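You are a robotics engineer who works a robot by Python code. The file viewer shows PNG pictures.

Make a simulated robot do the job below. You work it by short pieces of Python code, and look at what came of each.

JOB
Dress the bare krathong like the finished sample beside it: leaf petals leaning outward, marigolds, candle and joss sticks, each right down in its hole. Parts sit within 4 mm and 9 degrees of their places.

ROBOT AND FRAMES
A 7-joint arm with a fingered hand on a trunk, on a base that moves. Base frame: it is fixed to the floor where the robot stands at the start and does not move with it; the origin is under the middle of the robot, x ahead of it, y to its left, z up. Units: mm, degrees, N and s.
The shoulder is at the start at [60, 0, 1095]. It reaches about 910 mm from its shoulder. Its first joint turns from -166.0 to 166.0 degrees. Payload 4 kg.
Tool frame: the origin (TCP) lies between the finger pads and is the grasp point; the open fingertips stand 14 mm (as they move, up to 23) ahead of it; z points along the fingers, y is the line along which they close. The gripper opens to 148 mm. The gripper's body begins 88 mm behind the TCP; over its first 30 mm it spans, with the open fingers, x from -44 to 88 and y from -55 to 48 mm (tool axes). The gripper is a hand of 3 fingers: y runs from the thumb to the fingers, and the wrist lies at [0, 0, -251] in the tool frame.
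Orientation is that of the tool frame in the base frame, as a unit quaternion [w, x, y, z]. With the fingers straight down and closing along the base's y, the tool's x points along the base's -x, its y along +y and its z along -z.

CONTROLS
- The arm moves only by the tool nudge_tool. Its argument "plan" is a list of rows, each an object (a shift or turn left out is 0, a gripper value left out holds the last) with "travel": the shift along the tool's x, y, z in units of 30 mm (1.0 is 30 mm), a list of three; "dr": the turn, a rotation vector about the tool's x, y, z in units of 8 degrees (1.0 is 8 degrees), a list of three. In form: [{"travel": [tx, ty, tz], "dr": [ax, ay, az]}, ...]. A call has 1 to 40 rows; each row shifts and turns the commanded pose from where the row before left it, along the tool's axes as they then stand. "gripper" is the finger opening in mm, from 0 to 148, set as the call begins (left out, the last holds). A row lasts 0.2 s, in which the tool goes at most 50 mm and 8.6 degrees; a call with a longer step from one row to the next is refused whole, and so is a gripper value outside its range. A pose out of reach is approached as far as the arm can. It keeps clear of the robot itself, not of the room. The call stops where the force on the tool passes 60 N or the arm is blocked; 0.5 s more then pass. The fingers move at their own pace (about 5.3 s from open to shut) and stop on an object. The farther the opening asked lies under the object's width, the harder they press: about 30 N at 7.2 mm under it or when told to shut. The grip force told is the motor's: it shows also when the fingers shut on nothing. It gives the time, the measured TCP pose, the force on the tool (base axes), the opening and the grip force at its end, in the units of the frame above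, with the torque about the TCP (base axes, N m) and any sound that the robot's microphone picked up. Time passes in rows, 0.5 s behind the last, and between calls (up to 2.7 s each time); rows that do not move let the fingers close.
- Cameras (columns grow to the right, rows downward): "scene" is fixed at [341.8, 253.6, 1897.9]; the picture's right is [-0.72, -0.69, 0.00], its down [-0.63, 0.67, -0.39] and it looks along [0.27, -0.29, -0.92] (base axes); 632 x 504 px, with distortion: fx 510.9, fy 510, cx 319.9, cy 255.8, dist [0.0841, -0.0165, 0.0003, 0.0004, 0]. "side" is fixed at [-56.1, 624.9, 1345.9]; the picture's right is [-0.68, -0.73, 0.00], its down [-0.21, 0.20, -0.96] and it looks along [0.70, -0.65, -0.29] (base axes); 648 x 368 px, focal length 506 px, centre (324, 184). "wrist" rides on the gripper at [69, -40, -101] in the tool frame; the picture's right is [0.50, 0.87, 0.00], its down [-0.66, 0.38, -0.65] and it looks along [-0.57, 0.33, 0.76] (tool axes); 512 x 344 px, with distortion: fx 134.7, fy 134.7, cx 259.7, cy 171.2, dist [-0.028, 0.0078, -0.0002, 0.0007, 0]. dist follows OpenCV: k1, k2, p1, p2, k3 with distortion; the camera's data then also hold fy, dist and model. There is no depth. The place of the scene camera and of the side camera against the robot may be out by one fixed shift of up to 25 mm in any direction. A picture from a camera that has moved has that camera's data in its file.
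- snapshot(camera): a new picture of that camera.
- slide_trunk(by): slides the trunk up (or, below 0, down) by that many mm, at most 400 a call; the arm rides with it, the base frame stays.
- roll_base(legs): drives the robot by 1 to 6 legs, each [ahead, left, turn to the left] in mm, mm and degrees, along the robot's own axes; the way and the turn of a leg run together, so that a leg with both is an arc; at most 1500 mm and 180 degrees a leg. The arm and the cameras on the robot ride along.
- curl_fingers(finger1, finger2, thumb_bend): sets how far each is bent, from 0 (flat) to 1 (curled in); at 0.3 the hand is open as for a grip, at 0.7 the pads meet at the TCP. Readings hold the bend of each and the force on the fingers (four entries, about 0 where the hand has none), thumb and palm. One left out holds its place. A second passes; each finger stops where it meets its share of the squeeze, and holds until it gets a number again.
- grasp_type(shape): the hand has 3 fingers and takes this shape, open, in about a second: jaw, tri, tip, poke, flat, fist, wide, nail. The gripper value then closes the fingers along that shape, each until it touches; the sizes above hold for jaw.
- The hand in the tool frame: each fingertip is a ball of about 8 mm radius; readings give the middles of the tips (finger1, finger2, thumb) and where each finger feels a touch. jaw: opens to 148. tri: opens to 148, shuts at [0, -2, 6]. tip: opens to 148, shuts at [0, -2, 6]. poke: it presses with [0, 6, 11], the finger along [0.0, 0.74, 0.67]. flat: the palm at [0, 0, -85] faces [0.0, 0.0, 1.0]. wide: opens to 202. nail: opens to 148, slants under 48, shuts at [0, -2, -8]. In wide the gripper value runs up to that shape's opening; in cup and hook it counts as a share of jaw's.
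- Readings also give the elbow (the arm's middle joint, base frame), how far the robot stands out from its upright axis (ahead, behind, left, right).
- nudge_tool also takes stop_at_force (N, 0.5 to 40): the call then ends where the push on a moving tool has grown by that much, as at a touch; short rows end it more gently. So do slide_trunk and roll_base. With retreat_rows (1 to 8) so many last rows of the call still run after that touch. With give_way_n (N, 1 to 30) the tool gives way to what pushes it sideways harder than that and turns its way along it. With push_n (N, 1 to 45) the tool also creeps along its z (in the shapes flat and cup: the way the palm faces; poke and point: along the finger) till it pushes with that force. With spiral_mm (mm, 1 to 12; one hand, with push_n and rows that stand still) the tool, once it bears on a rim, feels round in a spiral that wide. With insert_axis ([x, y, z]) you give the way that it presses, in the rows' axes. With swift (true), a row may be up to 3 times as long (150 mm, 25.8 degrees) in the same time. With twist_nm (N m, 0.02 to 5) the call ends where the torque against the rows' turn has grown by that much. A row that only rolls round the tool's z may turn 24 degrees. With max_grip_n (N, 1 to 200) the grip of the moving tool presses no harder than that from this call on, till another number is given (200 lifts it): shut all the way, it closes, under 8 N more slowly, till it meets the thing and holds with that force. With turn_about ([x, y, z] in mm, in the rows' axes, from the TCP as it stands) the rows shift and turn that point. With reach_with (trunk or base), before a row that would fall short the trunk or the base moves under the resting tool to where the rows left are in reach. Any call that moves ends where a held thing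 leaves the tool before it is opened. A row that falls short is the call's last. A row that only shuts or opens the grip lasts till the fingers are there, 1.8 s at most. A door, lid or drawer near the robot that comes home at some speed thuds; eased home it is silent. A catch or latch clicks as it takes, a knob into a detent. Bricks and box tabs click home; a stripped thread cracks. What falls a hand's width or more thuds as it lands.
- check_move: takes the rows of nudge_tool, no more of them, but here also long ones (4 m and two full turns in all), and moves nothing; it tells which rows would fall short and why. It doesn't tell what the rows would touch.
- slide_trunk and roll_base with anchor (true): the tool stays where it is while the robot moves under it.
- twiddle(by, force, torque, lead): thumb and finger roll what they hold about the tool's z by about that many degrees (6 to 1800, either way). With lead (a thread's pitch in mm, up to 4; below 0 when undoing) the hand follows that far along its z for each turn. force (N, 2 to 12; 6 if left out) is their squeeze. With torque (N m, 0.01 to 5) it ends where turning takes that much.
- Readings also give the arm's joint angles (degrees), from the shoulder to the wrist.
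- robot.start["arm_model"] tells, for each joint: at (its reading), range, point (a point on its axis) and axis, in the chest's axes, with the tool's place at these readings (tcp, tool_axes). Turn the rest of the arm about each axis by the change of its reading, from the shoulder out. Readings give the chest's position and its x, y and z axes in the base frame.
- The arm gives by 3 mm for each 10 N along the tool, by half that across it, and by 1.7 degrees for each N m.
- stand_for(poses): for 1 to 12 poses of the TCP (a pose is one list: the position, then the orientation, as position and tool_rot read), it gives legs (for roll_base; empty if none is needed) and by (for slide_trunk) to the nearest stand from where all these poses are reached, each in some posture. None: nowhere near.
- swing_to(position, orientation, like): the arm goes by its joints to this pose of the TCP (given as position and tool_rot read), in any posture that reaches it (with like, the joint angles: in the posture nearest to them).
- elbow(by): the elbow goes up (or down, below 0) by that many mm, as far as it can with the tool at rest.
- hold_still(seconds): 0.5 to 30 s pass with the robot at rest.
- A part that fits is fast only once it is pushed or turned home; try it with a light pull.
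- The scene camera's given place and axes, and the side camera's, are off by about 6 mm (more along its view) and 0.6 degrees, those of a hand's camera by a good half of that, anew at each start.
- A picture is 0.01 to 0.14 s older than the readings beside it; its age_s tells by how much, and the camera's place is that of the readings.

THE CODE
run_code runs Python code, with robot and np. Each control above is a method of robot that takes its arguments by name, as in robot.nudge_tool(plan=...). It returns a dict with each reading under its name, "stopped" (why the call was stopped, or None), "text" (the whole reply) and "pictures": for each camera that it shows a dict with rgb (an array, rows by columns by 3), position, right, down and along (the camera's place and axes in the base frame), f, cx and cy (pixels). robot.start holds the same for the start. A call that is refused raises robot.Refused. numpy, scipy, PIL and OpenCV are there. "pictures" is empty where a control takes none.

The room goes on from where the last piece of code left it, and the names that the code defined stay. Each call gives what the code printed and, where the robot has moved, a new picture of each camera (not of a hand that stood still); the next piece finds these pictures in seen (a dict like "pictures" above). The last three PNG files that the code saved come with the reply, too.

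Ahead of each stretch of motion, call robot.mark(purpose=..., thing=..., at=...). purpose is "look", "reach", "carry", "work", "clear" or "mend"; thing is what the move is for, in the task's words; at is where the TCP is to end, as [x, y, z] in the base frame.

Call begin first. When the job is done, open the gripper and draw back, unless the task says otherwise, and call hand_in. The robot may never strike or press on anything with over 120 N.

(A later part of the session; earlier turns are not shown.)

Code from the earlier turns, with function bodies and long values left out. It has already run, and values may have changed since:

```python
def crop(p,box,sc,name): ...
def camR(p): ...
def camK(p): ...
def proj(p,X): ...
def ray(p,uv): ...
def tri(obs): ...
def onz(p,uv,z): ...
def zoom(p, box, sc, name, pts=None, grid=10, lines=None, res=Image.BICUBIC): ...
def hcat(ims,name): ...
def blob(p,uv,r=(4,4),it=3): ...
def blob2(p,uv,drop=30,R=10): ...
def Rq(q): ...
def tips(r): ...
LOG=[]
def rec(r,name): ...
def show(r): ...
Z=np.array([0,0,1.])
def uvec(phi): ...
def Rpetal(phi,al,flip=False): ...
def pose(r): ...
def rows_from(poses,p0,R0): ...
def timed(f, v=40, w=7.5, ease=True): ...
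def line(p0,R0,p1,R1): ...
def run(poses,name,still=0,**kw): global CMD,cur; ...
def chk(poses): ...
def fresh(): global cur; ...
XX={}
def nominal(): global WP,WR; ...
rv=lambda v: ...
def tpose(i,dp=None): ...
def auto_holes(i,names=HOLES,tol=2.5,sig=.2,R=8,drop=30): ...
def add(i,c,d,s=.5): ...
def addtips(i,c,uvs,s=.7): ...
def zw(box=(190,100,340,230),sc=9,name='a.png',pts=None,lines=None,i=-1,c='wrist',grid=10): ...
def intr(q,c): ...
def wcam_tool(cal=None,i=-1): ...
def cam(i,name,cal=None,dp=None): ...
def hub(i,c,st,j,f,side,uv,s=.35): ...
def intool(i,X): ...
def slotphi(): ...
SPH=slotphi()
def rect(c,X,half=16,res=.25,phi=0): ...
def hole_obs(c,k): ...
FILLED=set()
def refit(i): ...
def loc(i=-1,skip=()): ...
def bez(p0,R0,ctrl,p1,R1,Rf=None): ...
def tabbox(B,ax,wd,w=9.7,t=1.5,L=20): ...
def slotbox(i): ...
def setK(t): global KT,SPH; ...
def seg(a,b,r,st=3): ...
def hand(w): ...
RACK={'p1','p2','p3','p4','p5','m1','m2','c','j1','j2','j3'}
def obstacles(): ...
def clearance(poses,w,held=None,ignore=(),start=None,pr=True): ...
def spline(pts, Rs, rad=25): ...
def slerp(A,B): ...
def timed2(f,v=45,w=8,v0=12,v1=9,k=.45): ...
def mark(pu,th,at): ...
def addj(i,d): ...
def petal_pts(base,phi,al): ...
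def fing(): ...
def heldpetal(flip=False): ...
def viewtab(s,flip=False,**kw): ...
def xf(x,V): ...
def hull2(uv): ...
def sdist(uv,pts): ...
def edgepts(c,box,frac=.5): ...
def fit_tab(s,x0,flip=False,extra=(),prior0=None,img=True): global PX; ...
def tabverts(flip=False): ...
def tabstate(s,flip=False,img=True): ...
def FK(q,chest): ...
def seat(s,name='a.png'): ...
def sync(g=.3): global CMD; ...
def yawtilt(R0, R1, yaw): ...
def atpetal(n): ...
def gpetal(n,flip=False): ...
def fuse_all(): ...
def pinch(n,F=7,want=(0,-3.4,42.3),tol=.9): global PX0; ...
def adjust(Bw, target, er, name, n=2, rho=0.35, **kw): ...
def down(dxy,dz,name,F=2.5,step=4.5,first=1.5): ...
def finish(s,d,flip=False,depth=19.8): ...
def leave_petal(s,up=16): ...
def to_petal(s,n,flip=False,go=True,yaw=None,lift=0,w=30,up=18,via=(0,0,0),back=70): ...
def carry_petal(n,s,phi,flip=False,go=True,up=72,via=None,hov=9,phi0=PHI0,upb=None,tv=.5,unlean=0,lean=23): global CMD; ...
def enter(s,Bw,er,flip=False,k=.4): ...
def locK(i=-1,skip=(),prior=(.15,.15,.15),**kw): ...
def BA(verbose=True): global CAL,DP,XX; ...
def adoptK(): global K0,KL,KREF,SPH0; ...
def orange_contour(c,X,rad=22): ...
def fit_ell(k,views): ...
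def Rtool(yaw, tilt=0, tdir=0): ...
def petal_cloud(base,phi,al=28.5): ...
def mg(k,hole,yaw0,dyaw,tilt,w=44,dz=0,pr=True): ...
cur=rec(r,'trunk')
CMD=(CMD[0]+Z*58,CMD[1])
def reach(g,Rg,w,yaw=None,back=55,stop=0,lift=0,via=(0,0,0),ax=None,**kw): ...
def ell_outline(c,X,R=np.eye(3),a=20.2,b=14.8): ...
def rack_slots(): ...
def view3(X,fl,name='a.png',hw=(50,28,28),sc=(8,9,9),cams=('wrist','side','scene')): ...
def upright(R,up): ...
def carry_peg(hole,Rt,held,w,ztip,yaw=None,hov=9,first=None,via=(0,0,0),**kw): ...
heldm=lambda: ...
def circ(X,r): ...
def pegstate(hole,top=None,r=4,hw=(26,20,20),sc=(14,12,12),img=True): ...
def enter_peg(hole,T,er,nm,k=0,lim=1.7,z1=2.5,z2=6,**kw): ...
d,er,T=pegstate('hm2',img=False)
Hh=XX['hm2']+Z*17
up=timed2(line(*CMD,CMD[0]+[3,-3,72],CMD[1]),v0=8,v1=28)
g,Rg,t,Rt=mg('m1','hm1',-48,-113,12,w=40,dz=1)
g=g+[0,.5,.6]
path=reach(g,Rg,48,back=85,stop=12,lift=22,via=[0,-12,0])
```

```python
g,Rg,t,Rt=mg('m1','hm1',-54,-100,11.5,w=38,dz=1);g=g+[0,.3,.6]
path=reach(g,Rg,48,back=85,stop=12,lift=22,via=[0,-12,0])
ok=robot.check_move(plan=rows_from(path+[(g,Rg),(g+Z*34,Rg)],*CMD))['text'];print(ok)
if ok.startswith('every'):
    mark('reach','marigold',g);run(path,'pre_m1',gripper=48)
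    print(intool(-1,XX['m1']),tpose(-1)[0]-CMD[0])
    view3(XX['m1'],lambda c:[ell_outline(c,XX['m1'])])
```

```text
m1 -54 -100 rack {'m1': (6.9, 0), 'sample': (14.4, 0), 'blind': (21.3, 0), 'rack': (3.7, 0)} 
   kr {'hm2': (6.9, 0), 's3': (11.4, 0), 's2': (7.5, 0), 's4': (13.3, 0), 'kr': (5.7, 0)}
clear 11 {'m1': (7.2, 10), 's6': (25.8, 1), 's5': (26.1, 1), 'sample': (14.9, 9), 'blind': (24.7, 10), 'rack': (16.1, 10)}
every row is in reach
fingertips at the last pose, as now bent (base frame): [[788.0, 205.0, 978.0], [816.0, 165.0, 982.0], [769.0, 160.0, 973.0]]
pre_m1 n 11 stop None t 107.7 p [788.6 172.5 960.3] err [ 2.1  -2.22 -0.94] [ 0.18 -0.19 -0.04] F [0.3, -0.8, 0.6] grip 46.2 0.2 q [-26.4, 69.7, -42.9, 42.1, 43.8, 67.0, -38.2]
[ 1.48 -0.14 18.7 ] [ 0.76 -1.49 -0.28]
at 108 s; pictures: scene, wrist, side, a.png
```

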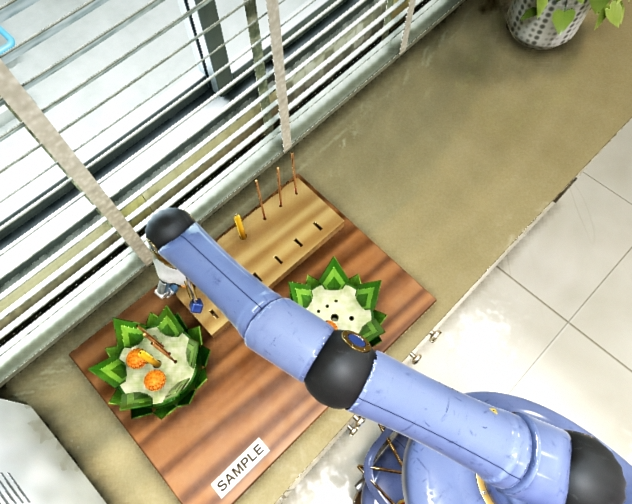

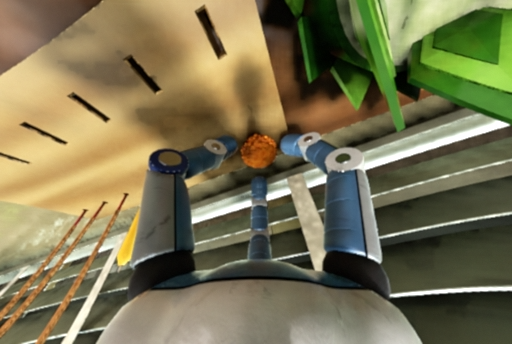

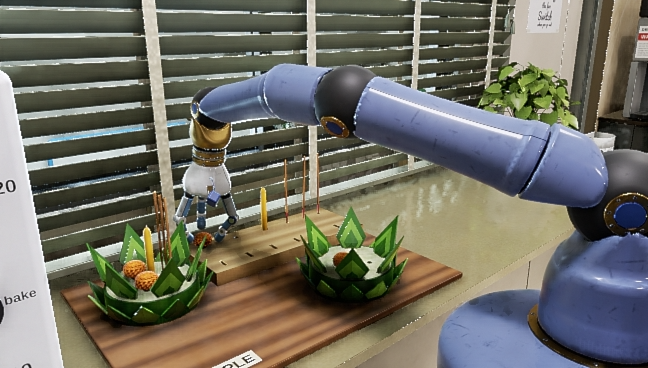

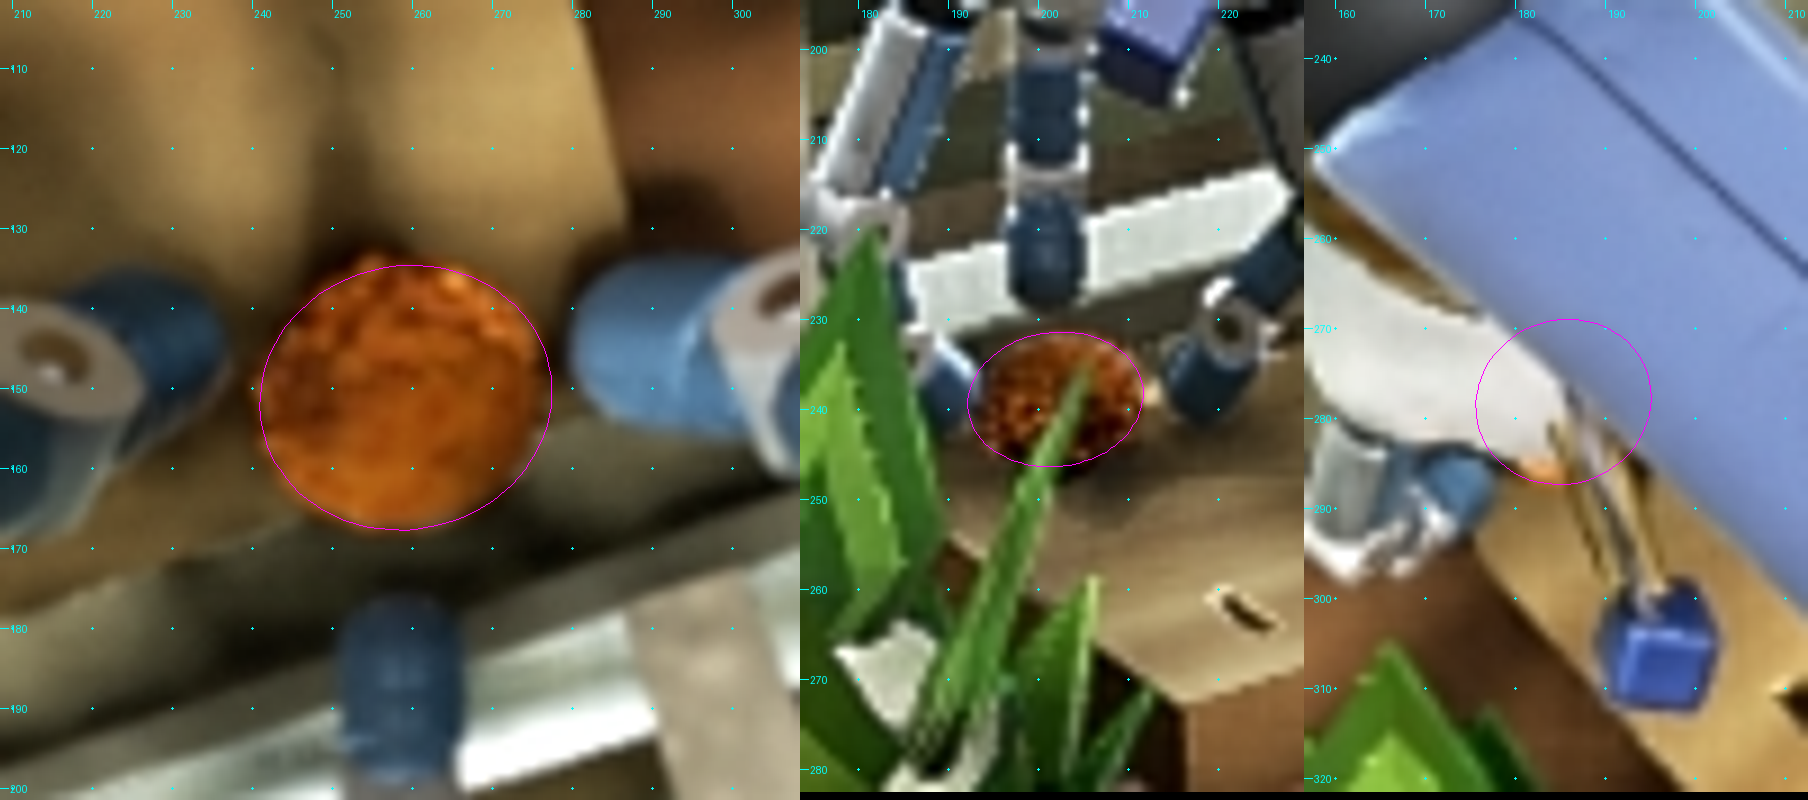

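```python
q=CMD[0]+CMD[1]@[1.3,-.5,11.7];f=line(*CMD,q,CMD[1])
run([f(.6),f(1)],'at_m1');print(intool(-1,XX['m1']))
run([],'shut_m1',still=1,gripper=0,max_grip_n=6);fing();print(intool(-1,XX['m1']))
view3(XX['m1'],lambda c:[ell_outline(c,XX['m1'])],'b.png')
if 27<cur['grip_width']<35:
    sync(.3);GR=len(LOG)-1;RACK.discard('m1')
    mark('carry','marigold',t)
    run(timed2(line(*CMD,CMD[0]+Z*34,CMD[1]),v0=7,v1=14),'lift_m1');fing()
    HEAD=intool(GR,XX['m1']);UP=Z@tpose(GR)[1];Rm=tpose(GR)[1].T;TIP=HEAD-UP*38.7
    p,R=tpose(-1);Hw=p+R@HEAD
    view3(Hw-Z*20,lambda c:[ell_outline(c,Hw,R@Rm),proj(c,[Hw,p+R@TIP])],hw=(35,22,22),sc=(10,13,11))
```

```text
at_m1 n 2 stop None t 108.5 p [789.4 177.3 949.9] err [1.78 1.31 0.32] [ 0.18 -0.19 -0.04] F [-0.4, -0.1, 0.9] grip 46.2 0.0 q [-26.6, 70.6, -42.5, 42.3, 43.8, 65.8, -38.0]
[-1.56 -0.4   7.55]
shut_m1 n 1 stop None t 109.9 p [789.5 177.1 949.9] err [1.88 1.11 0.32] [ 0.18 -0.19 -0.04] F [0.8, -0.6, 0.6] grip 28.3 4.1 q [-26.6, 70.6, -42.5, 42.3, 43.8, 65.8, -38.0]
{'grip_width': 28.3, 'finger_force': 4.1, 'finger forces': [3.7, 5.1, 0.0, 0.0, 4.4, 0.0], 'fingertips': [[19.0, 11.4, 5.9], [-20.7, 12.2, 7.1], [0.0, -22.8, 6.5]], 'touch': [[14.0, 8.3, 8.2], [-16.9, 9.7, 6.8], [0.2, -16.2, 6.3]]}
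[-1.38 -0.41  7.54]
lift_m1 n 3 stop None t 110.9 p [789.8 177.3 984.2] err [2.06 1.24 0.54] [-0.02 -0.17 -0.04] F [0.0, -0.4, -0.2] grip 28.3 4.4 q [-25.9, 68.4, -42.7, 39.8, 42.5, 69.6, -36.8]
{'grip_width': 28.3, 'finger_force': 4.4, 'finger forces': [3.7, 4.8, 0.1, 0.1, 4.3, 0.0], 'fingertips': [[19.0, 11.4, 5.9], [-20.7, 12.2, 7.1], [0.0, -22.8, 6.5]], 'touch': [[13.7, 7.7, 6.4], [-16.0, 9.0, 7.0], [0.5, -16.9, 6.0]]}
at 111 s; pictures: scene, wrist, side, b.png, a.png
```

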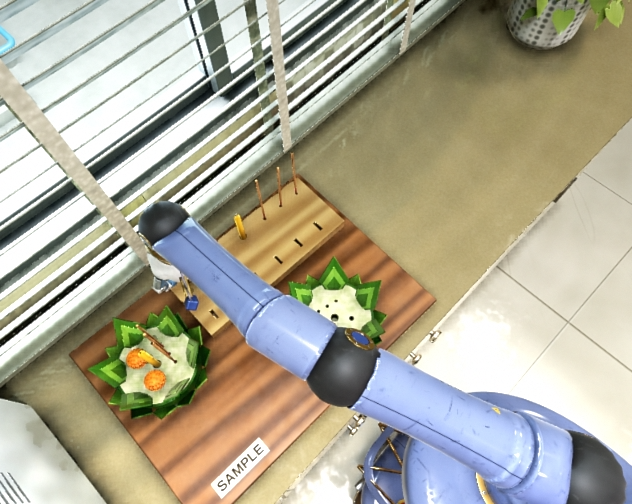

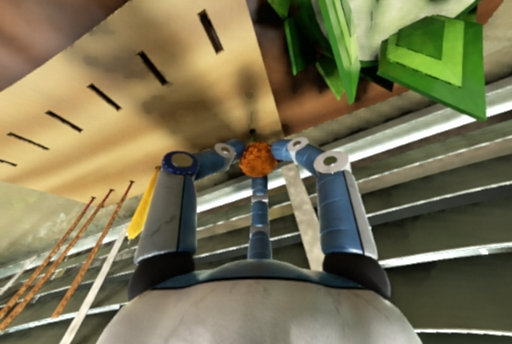

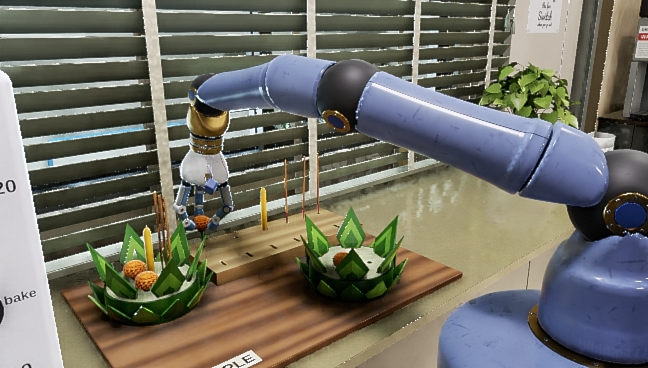

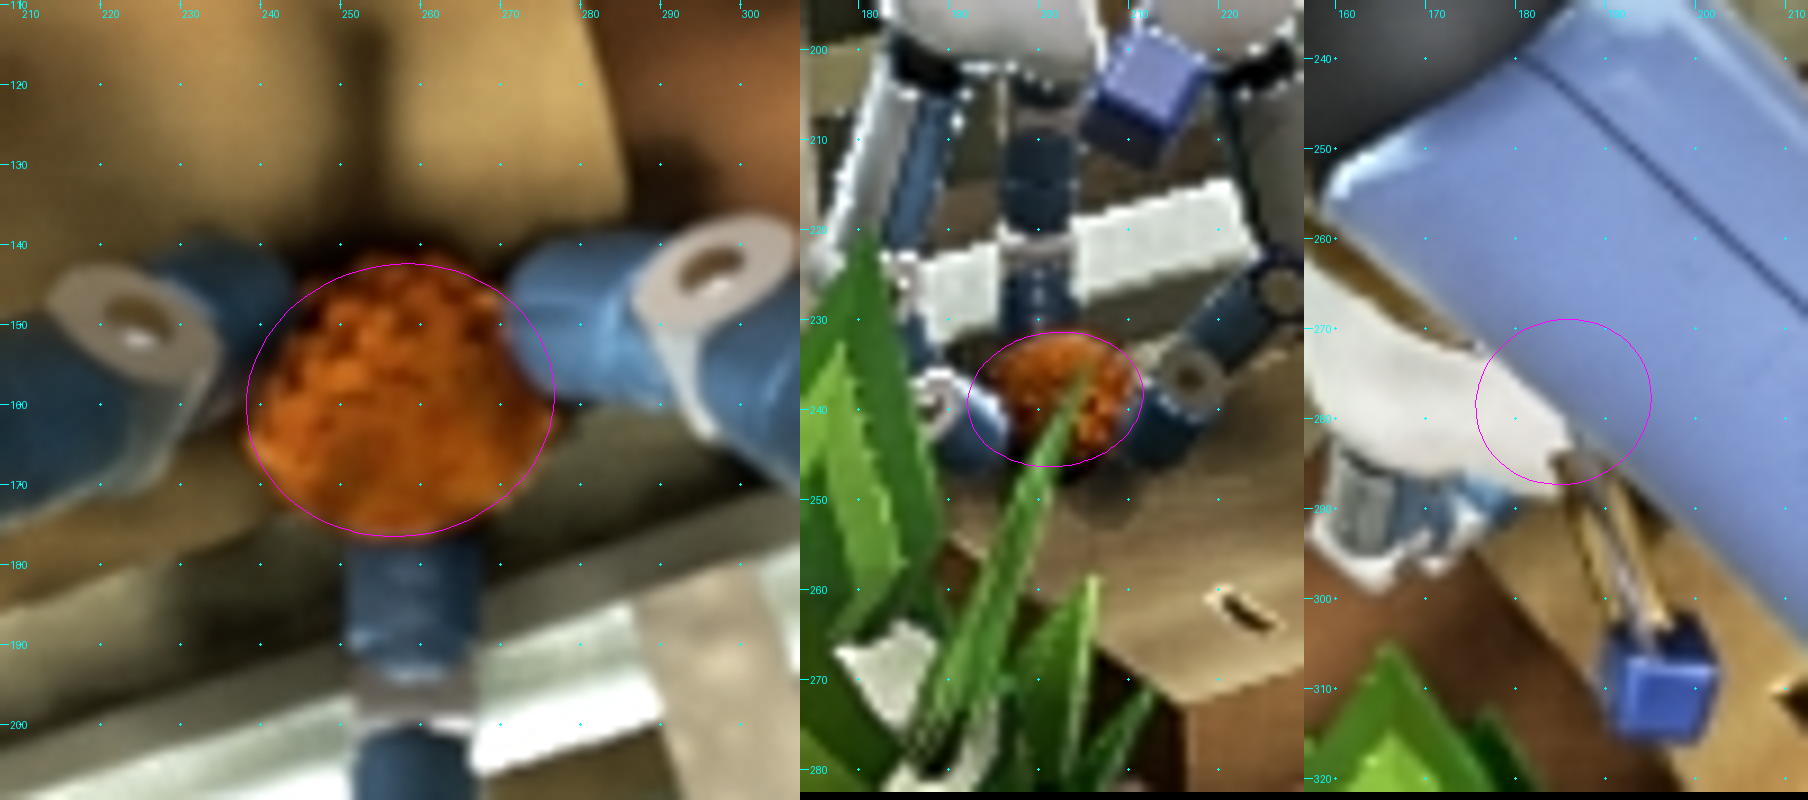

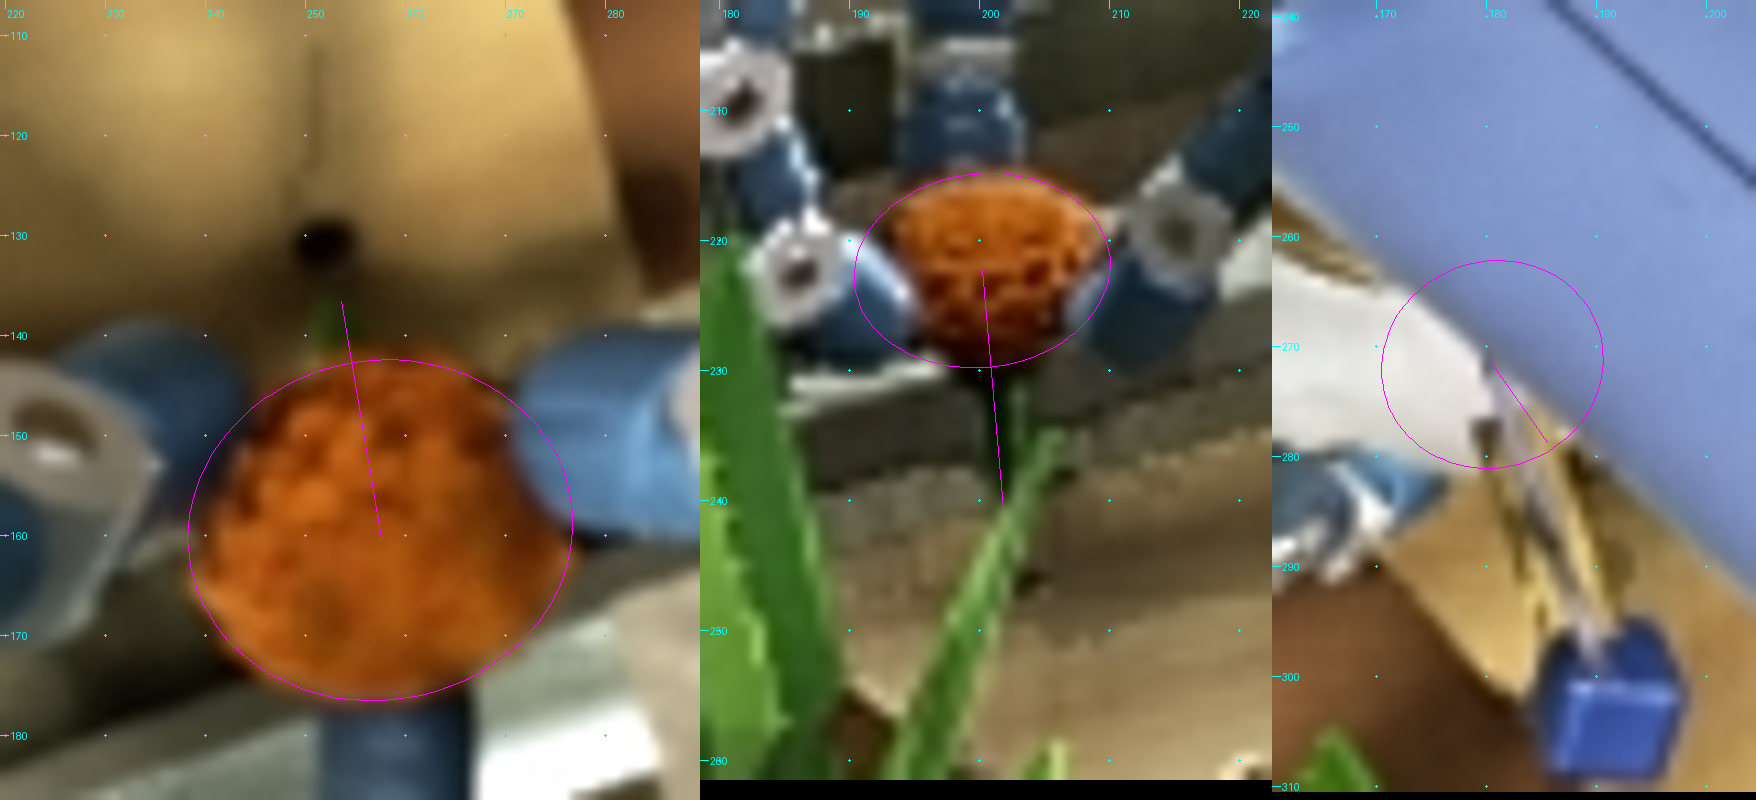

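```python
def tip_from(uv,base,L):
    wc=wcam_tool();v=ray(wc,uv);o=wc['position']-base;b=o@v;s=-b+np.sqrt(b*b-o@o+L*L);T=wc['position']+v*s
    return T,(base-T)/L
print(TIP,UP);TIP,UP=tip_from((252.8,136.4),HEAD,38.7);print(TIP,UP)
path=carry_peg('hm1',Rt,heldm(),29,1022,yaw=-100)
ok=robot.check_move(plan=rows_from(path+[(path[-1][0]-Z*30,path[-1][1])],*CMD))['text'];print(ok)
cl=clearance(path,29,heldm(),pr=False)
if ok.startswith('every') and min(v[0] for v in cl.values())>5:
    run(path,'hov_m1');locK(skip=['hm1']);d,er,T=pegstate('hm1');fing()
```

```text
[ 1.68 -7.68 45.43] [-0.08  0.19 -0.98]
[ 1.54 -8.75 45.22] [-0.08  0.22 -0.97]
clear 18 {'hm2': (21.0, 17), 's6': (19.6, 7), 's3': (27.4, 17), 's2': (27.9, 17), 'kr': (6.0, 17), 'sample': (22.5, 0), 'rack': (12.3, 0)}
every row is in reach
fingertips at the last pose, as now bent (base frame): [[522.0, 10.0, 960.0], [487.0, -8.0, 962.0], [490.0, 31.0, 954.0]]
hov_m1 n 18 stop None t 114.9 p [500.6  13.  995.6] err [2.04 0.74 1.27] [ 0.19 -0.13  0.17] F [-0.3, 0.0, 0.6] grip 29.0 4.3 q [-65.7, 48.3, -78.3, 120.6, 45.1, 52.7, 28.1]
K [-15.99  -0.37 -11.67] dp [ 1.04  1.17 -0.22  0.02 -0.02  0.03] wr.hj1:0.11 wr.hj2:0.10 wr.hj3:0.14
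tip-hole [1.12 1.53 9.7 ] tilt [ 0.23 -0.13  0.  ] lag [0.98 1.36 0.71]
{'grip_width': 29.0, 'finger_force': 4.3, 'finger forces': [3.5, 5.0, 0.0, 0.1, 4.5, 0.0], 'fingertips': [[19.0, 11.4, 5.9], [-20.7, 12.2, 7.1], [0.0, -22.8, 6.5]], 'touch': [[14.0, 7.7, 6.4], [-15.3, 8.2, 6.9], [0.1, -18.3, 5.9]]}
at 115 s; pictures: scene, wrist, side, a.png
```

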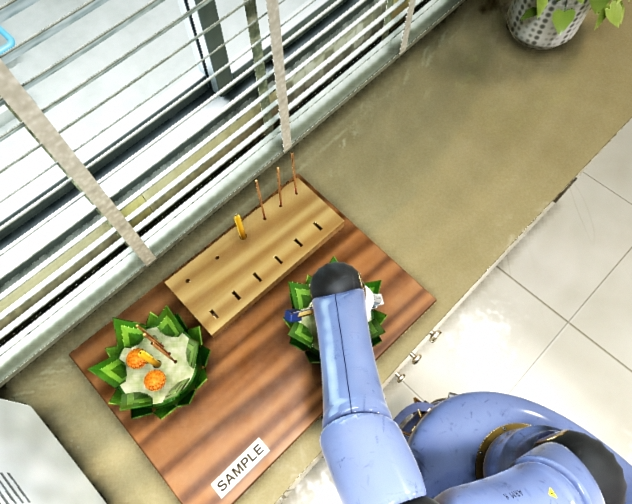

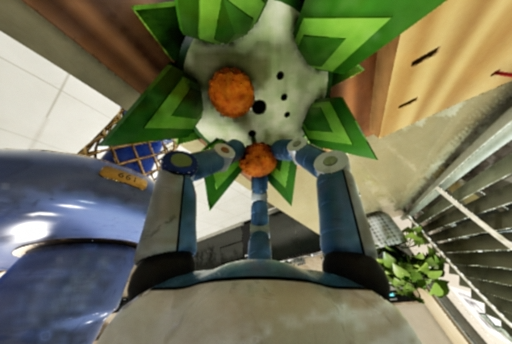

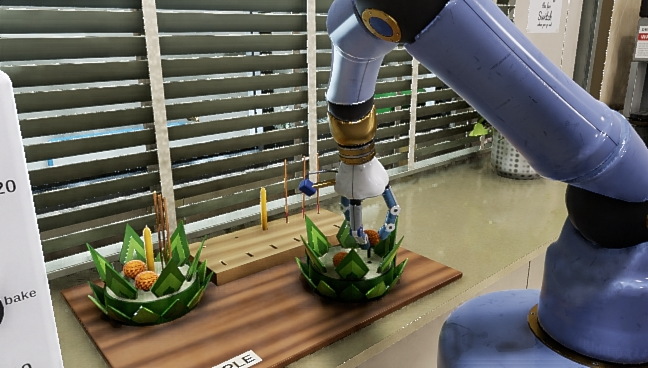

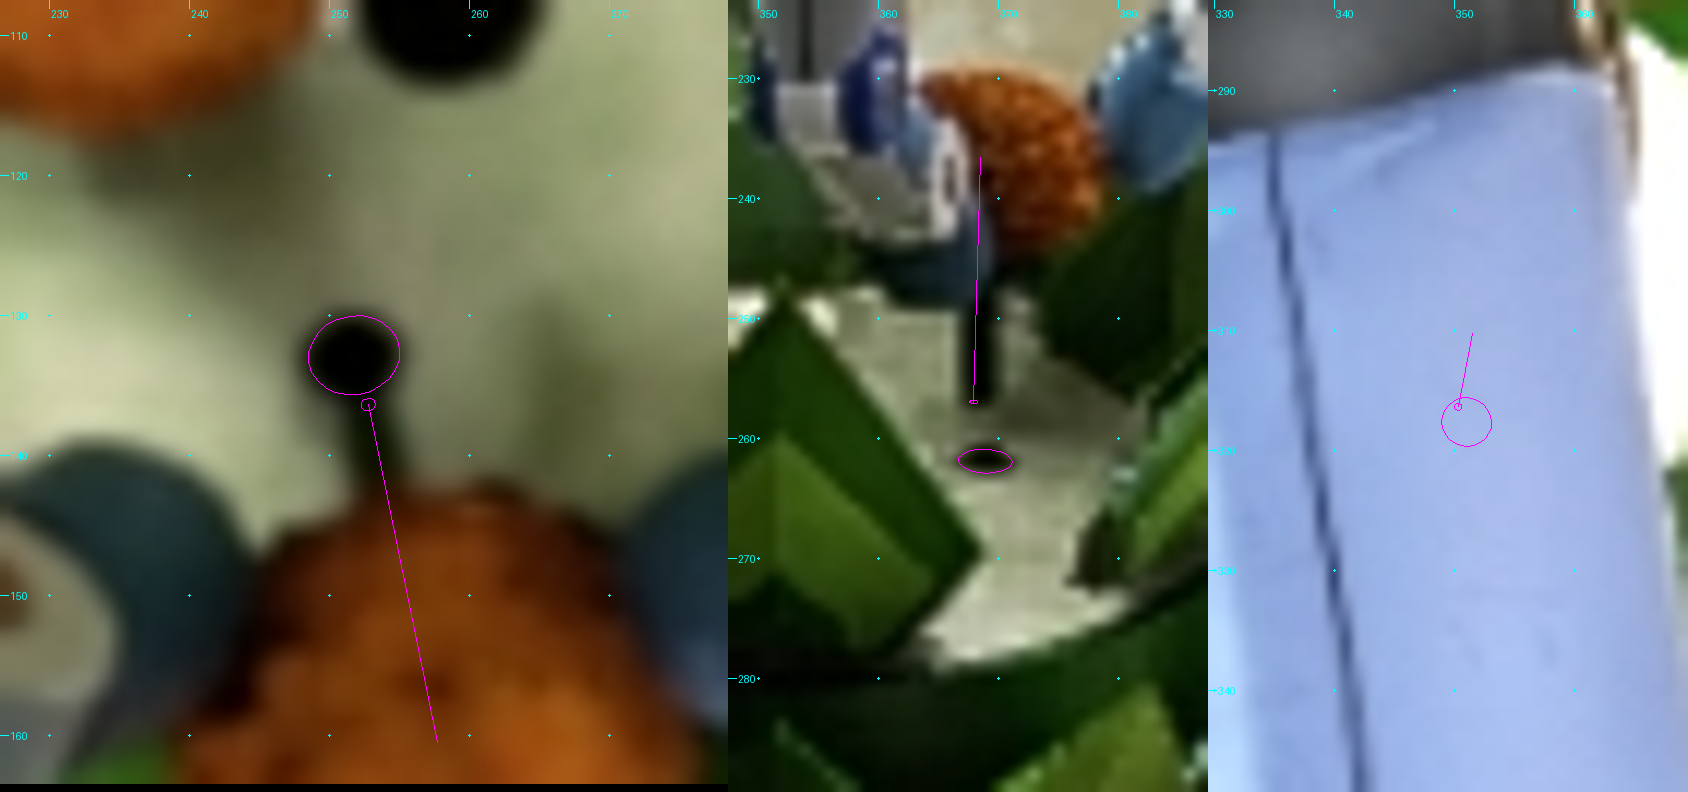

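```python
TIP=TIP+np.array([-.7,-.3,0])@tpose(-1)[1];d,er,T=pegstate('hm1',img=False)
d=enter_peg('hm1',T,er,'m1')
```

```text
tip-hole [0.42 1.23 9.7 ] tilt [ 0.23 -0.13  0.  ] lag [0.98 1.36 0.71]
adj_m1 n 2 stop None t 115.5 p [499.4  11.5 986. ] err [ 0.72 -0.26 -1.51] [ 0.12 -0.1   0.12] F [0.2, 0.5, 0.2] grip 29.2 4.6 q [-65.1, 48.6, -77.2, 121.1, 45.9, 51.6, 27.8]
K [-16.    -0.36 -11.62] dp [ 1.47  0.79  0.08  0.01 -0.02 -0.  ] wr.hj1:0.11 wr.hj2:0.04 wr.hj3:0.22
tip-hole [0.18 0.58 1.47] tilt [ 0.22 -0.16  0.  ] lag [ 0.62  1.19 -0.71]
ins_m1 n 3 stop None t 116.5 p [500.8  12.4 979.7] err [ 2.02  0.62 -0.35] [ 0.12 -0.1   0.12] F [-0.5, 0.2, 0.1] grip 29.2 4.3 q [-64.2, 49.0, -75.9, 121.1, 46.6, 50.8, 27.4]
K [-15.99  -0.34 -11.61] dp [ 1.06  0.28 -0.1   0.01 -0.02 -0.01] wr.hj1:0.05 wr.hj2:0.16 wr.hj3:0.14
tip-hole [ 0.96 -0.03 -5.24] tilt [ 0.16 -0.11  0.  ] lag [1.34 0.63 0.05]
{'grip_width': 29.2, 'finger_force': 4.3, 'finger forces': [3.2, 5.1, 0.0, 0.1, 4.6, 0.0], 'fingertips': [[19.0, 11.4, 5.9], [-20.7, 12.2, 7.1], [0.0, -22.8, 6.5]], 'touch': [[14.0, 7.8, 7.4], [-16.2, 8.3, 7.2], [0.4, -17.9, 6.2]]}
at 116 s; pictures: scene, wrist, side, a.png
```

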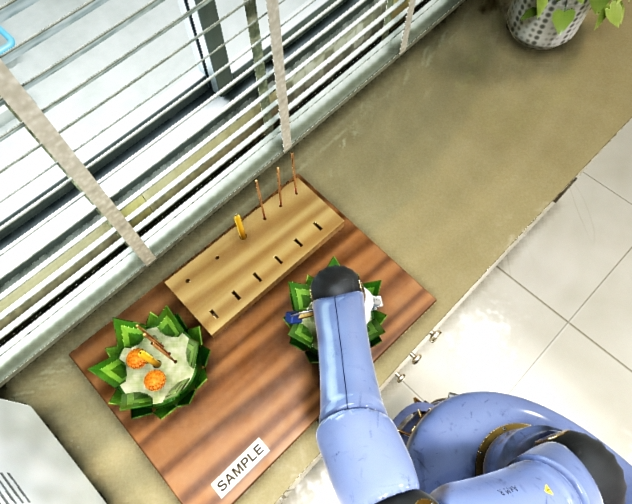

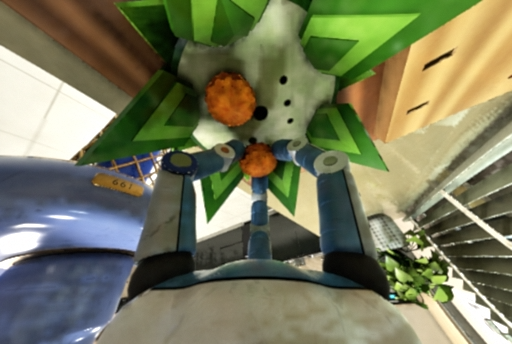

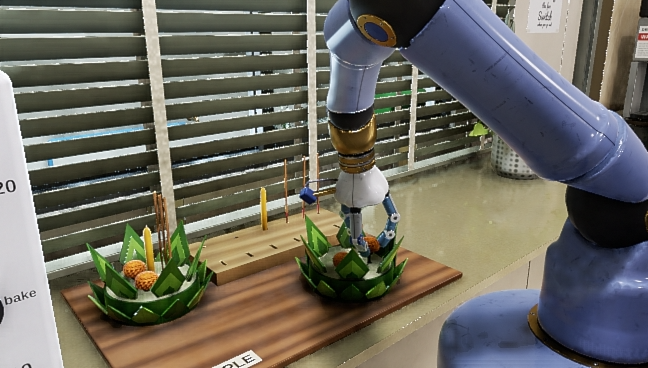

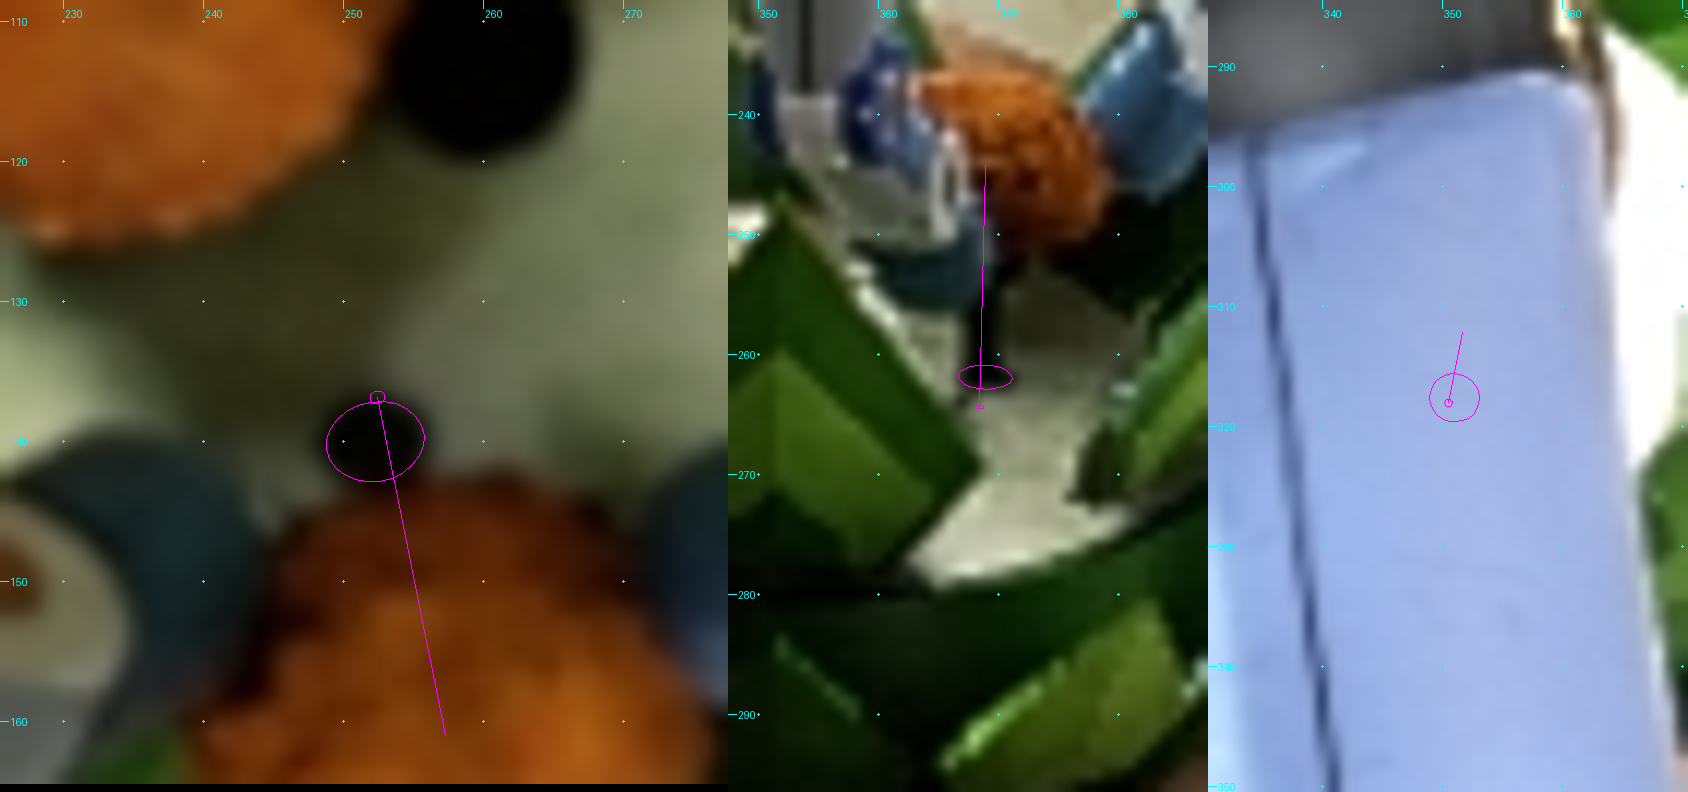

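```python
clearance([(CMD[0]-Z*15.3,CMD[1])],40)
down([-.4,0],15.2,'seat_m1',first=4.5);locK(skip=['hm1']);d,er,T=pegstate('hm1',img=False);fing()
if d[2]<-18.5:
    mark('clear','marigold',CMD[0]+Z*75)
    run([],'open_m1',still=1,gripper=40);FILLED.add('hm1');locK();sync();fing()
Hh=XX['hm1']+Z*16.5
view3(Hh,lambda c:[ell_outline(c,Hh)]+[proj(c,petal_pts(XX['s%d'%s],SPH[s],28.3)) for s in (2,3)])
ix={e['name']:i for i,e in enumerate(LOG)}
Ls=[[XX['jbc'],XX['ct']]]+[[XX['jb%d'%k],XX['jt%d'%k]] for k in (1,2,3)];Ls=[np.linspace(a,b,12) for a,b in Ls]
hcat([zw((0,150,160,344),4,None,i=ix['hov1'],lines=Ls),zw((360,50,512,200),5,None,i=ix['hov4'],lines=Ls)],'b.png')
hcat([zw((180,165,250,280),7,None,i=ix['pre_m2'],lines=Ls),zw((0,160,170,344),4,None,i=ix['lift_m1'],lines=Ls)],'c.png')
```

```text
clear 1 {'hm2': (5.4, 0), 's3': (13.0, 0), 's2': (8.2, 0), 's4': (12.3, 0), 'kr': (5.7, 0)}
seat_m1 n 4 stop None t 117.6 p [498.5  10.6 965. ] err [ 0.12 -1.18  0.15] [0.1  0.01 0.11] F [-0.3, 0.4, 0.9] grip 30.2 3.9 q [-62.7, 49.8, -73.5, 121.7, 48.3, 48.8, 26.6]
K [-16.    -0.37 -11.58] dp [ 2.05  0.84  0.1   0.   -0.01 -0.02] wr.hj1:0.13 wr.hj2:0.06 wr.hj3:0.25
tip-hole [  0.78  -0.86 -19.77] tilt [ 0.21 -0.05  0.  ] lag [ 1.61 -0.27  0.72]
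{'grip_width': 30.2, 'finger_force': 3.9, 'finger forces': [2.9, 4.8, 0.1, 0.1, 5.2, 0.0], 'fingertips': [[18.8, 9.9, 5.4], [-20.7, 12.2, 7.1], [0.2, -24.2, 5.3]], 'touch': [[14.1, 7.0, 7.0], [-16.2, 8.6, 7.6], [-0.4, -18.0, 6.2]]}
open_m1 n 1 stop None t 118.8 p [499.   10.7 965. ] err [ 0.62 -1.08  0.15] [ 0.12 -0.1   0.12] F [0.2, -0.7, -0.9] grip 39.5 0.1 q [-62.8, 49.8, -73.5, 121.7, 48.4, 48.7, 26.5]
K [-16.    -0.36 -11.63] dp [ 1.84  0.72  0.15 -0.01 -0.01  0.  ] wr.hj1:0.16 wr.hj3:0.18
{'grip_width': 39.5, 'finger_force': 0.1, 'finger forces': [0.0, 0.1, 0.0, 0.1, 0.1, 0.0], 'fingertips': [[24.7, 13.0, 6.1], [-25.0, 14.2, 6.4], [-0.2, -28.5, 5.8]], 'touch': None}
at 119 s; pictures: scene, wrist, side, a.png, b.png, c.png
```

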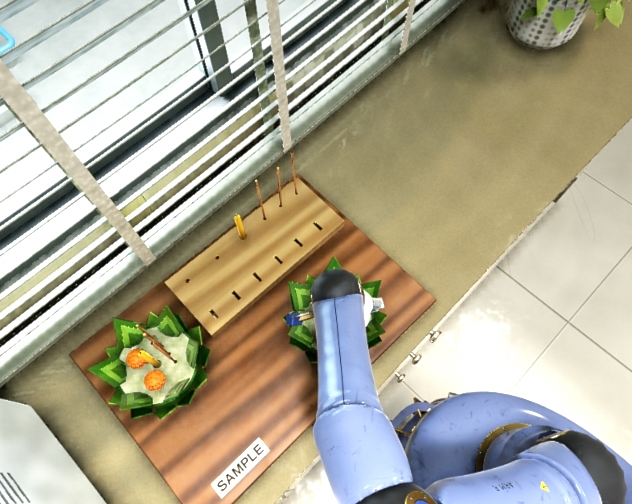

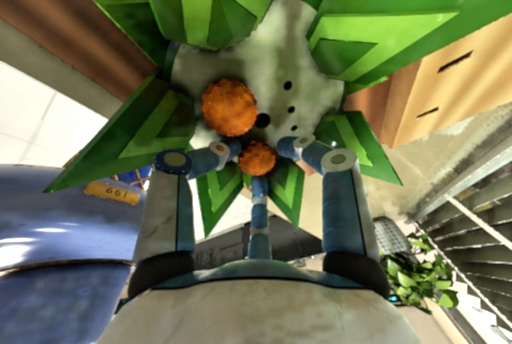

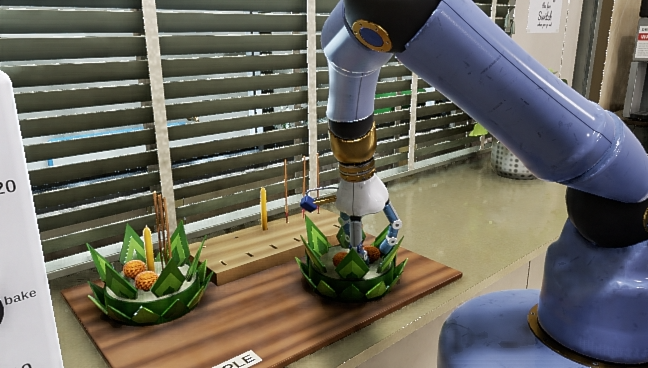

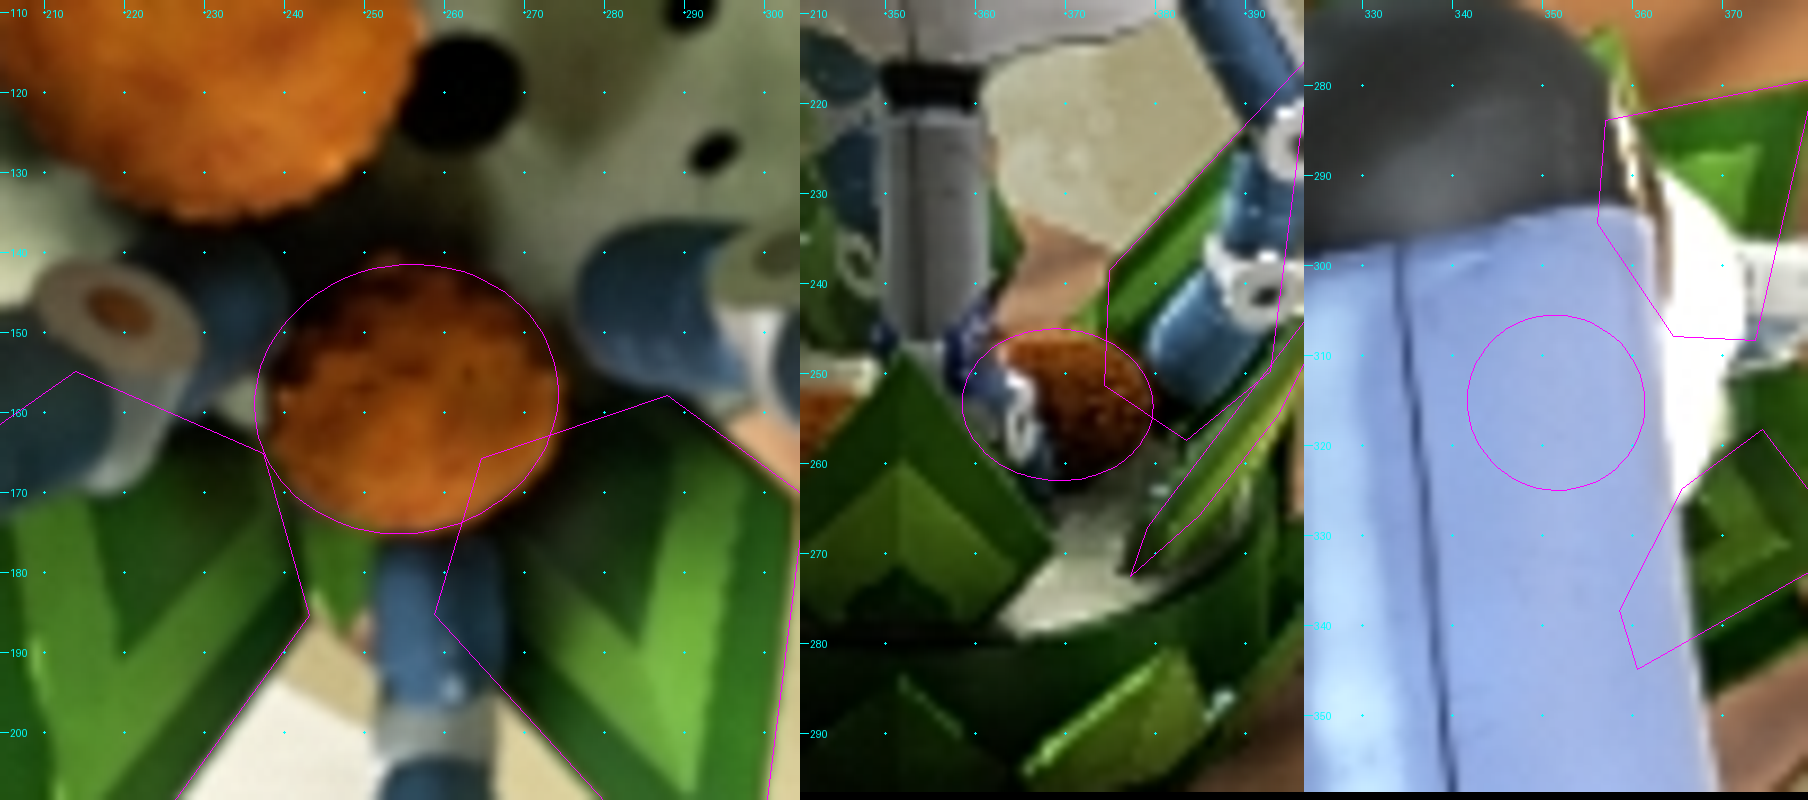

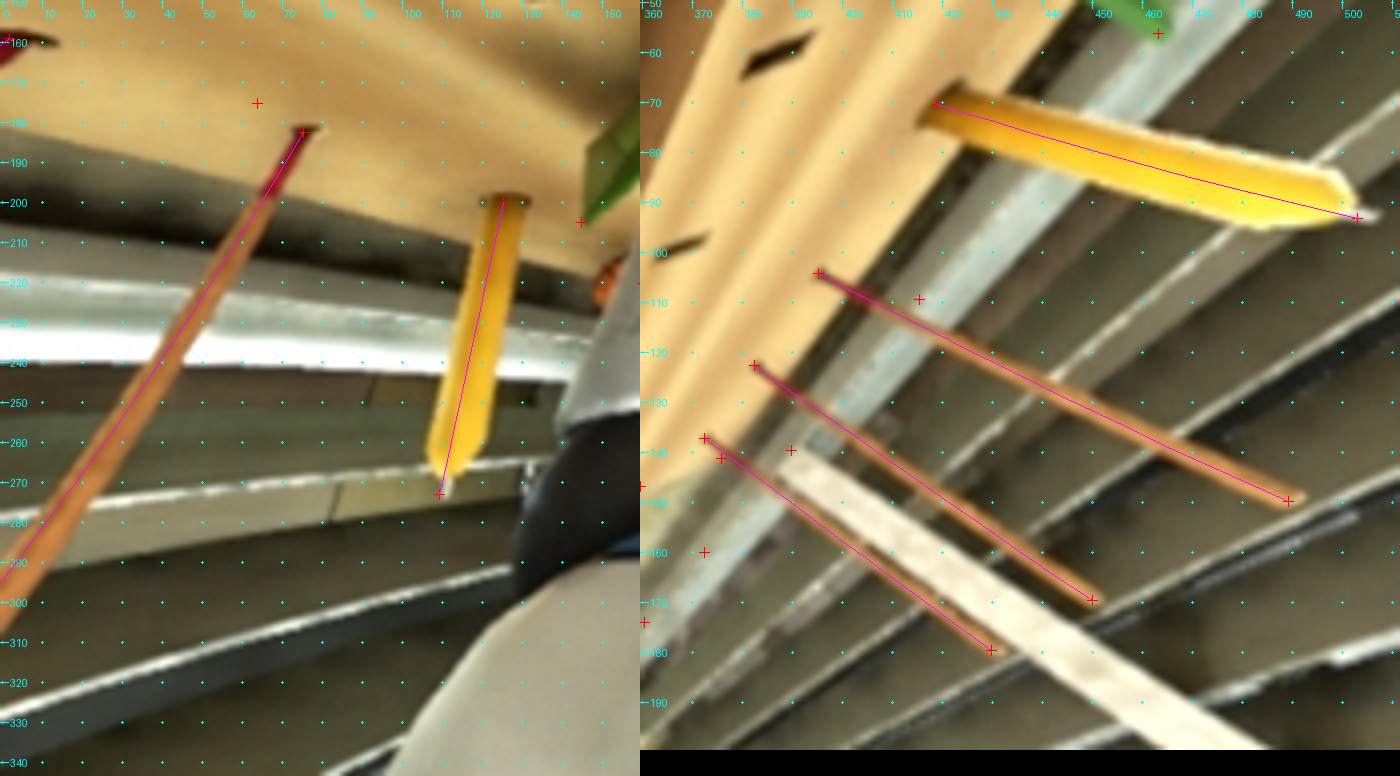

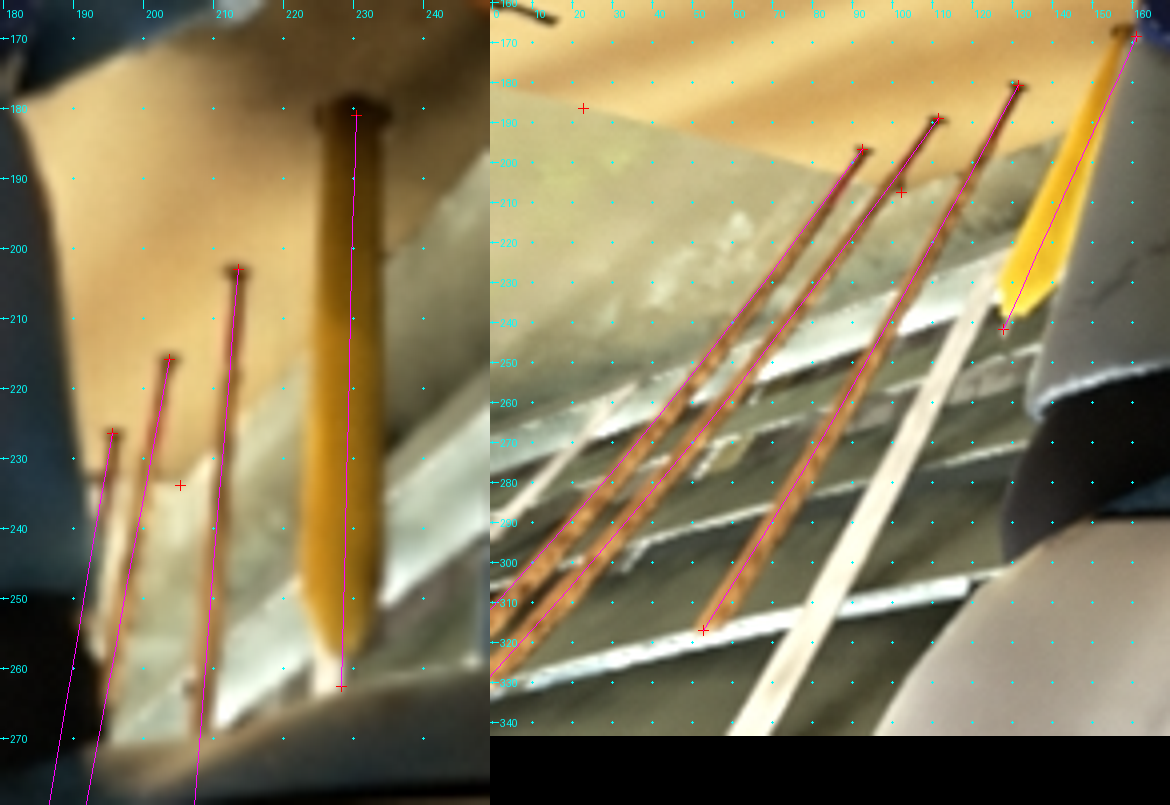

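```python
up=timed2(line(*CMD,CMD[0]+[1,2,72],CMD[1]),v0=8,v1=28);clearance(up,40)
run(up,'back_m1');locK();sync(.15)
view3(Hh,lambda c:[ell_outline(c,Hh),ell_outline(c,XX['hm2']+Z*16.5)],'b.png')
CMD=(CMD[0]-[.5,.3,0],CMD[1])
XX['jbc']=np.array([782.6,30.3,925.4]);XX['ct']=np.array([782.4,30.2,1022.9])
Rg=Rtool(-63,7.5,0.5);Gp=XX['jbc']+Z*58;g=Gp-Rg[:,2]*6
path=reach(g,Rg,26,yaw=91,back=72,stop=10,lift=10,via=[0,10,0],ax=Z)
ok=robot.check_move(plan=rows_from(path+[(g,Rg),(g+Z*36,Rg)],*CMD))['text'];print(ok)
```

```text
clear 4 {'hm2': (5.9, 0), 'hm1': (-0.3, 0), 's3': (14.3, 0), 's2': (9.6, 0), 's4': (13.5, 0), 'kr': (8.1, 0)}
back_m1 n 4 stop None t 120.1 p [ 501.2   12.8 1035.4] err [ 1.23 -0.94 -1.67] [ 0.19 -0.04  0.09] F [-0.1, -0.4, 0.3] grip 39.7 0.1 q [-68.8, 46.0, -84.4, 118.2, 40.5, 58.1, 29.9]
K [-16.    -0.35 -11.65] dp [ 1.48  0.47 -0.05  0.02 -0.05  0.01] wr.hj1:0.07 wr.hj2:0.01 wr.hj3:0.08
clear 16 {'j1': (28.3, 10), 'c': (7.2, 13)}
every row is in reach
fingertips at the last pose, as now bent (base frame): [[785.0, 59.0, 1019.0], [807.0, 14.0, 1022.0], [759.0, 18.0, 1015.0]]
at 120 s; pictures: scene, wrist, side, b.png
```

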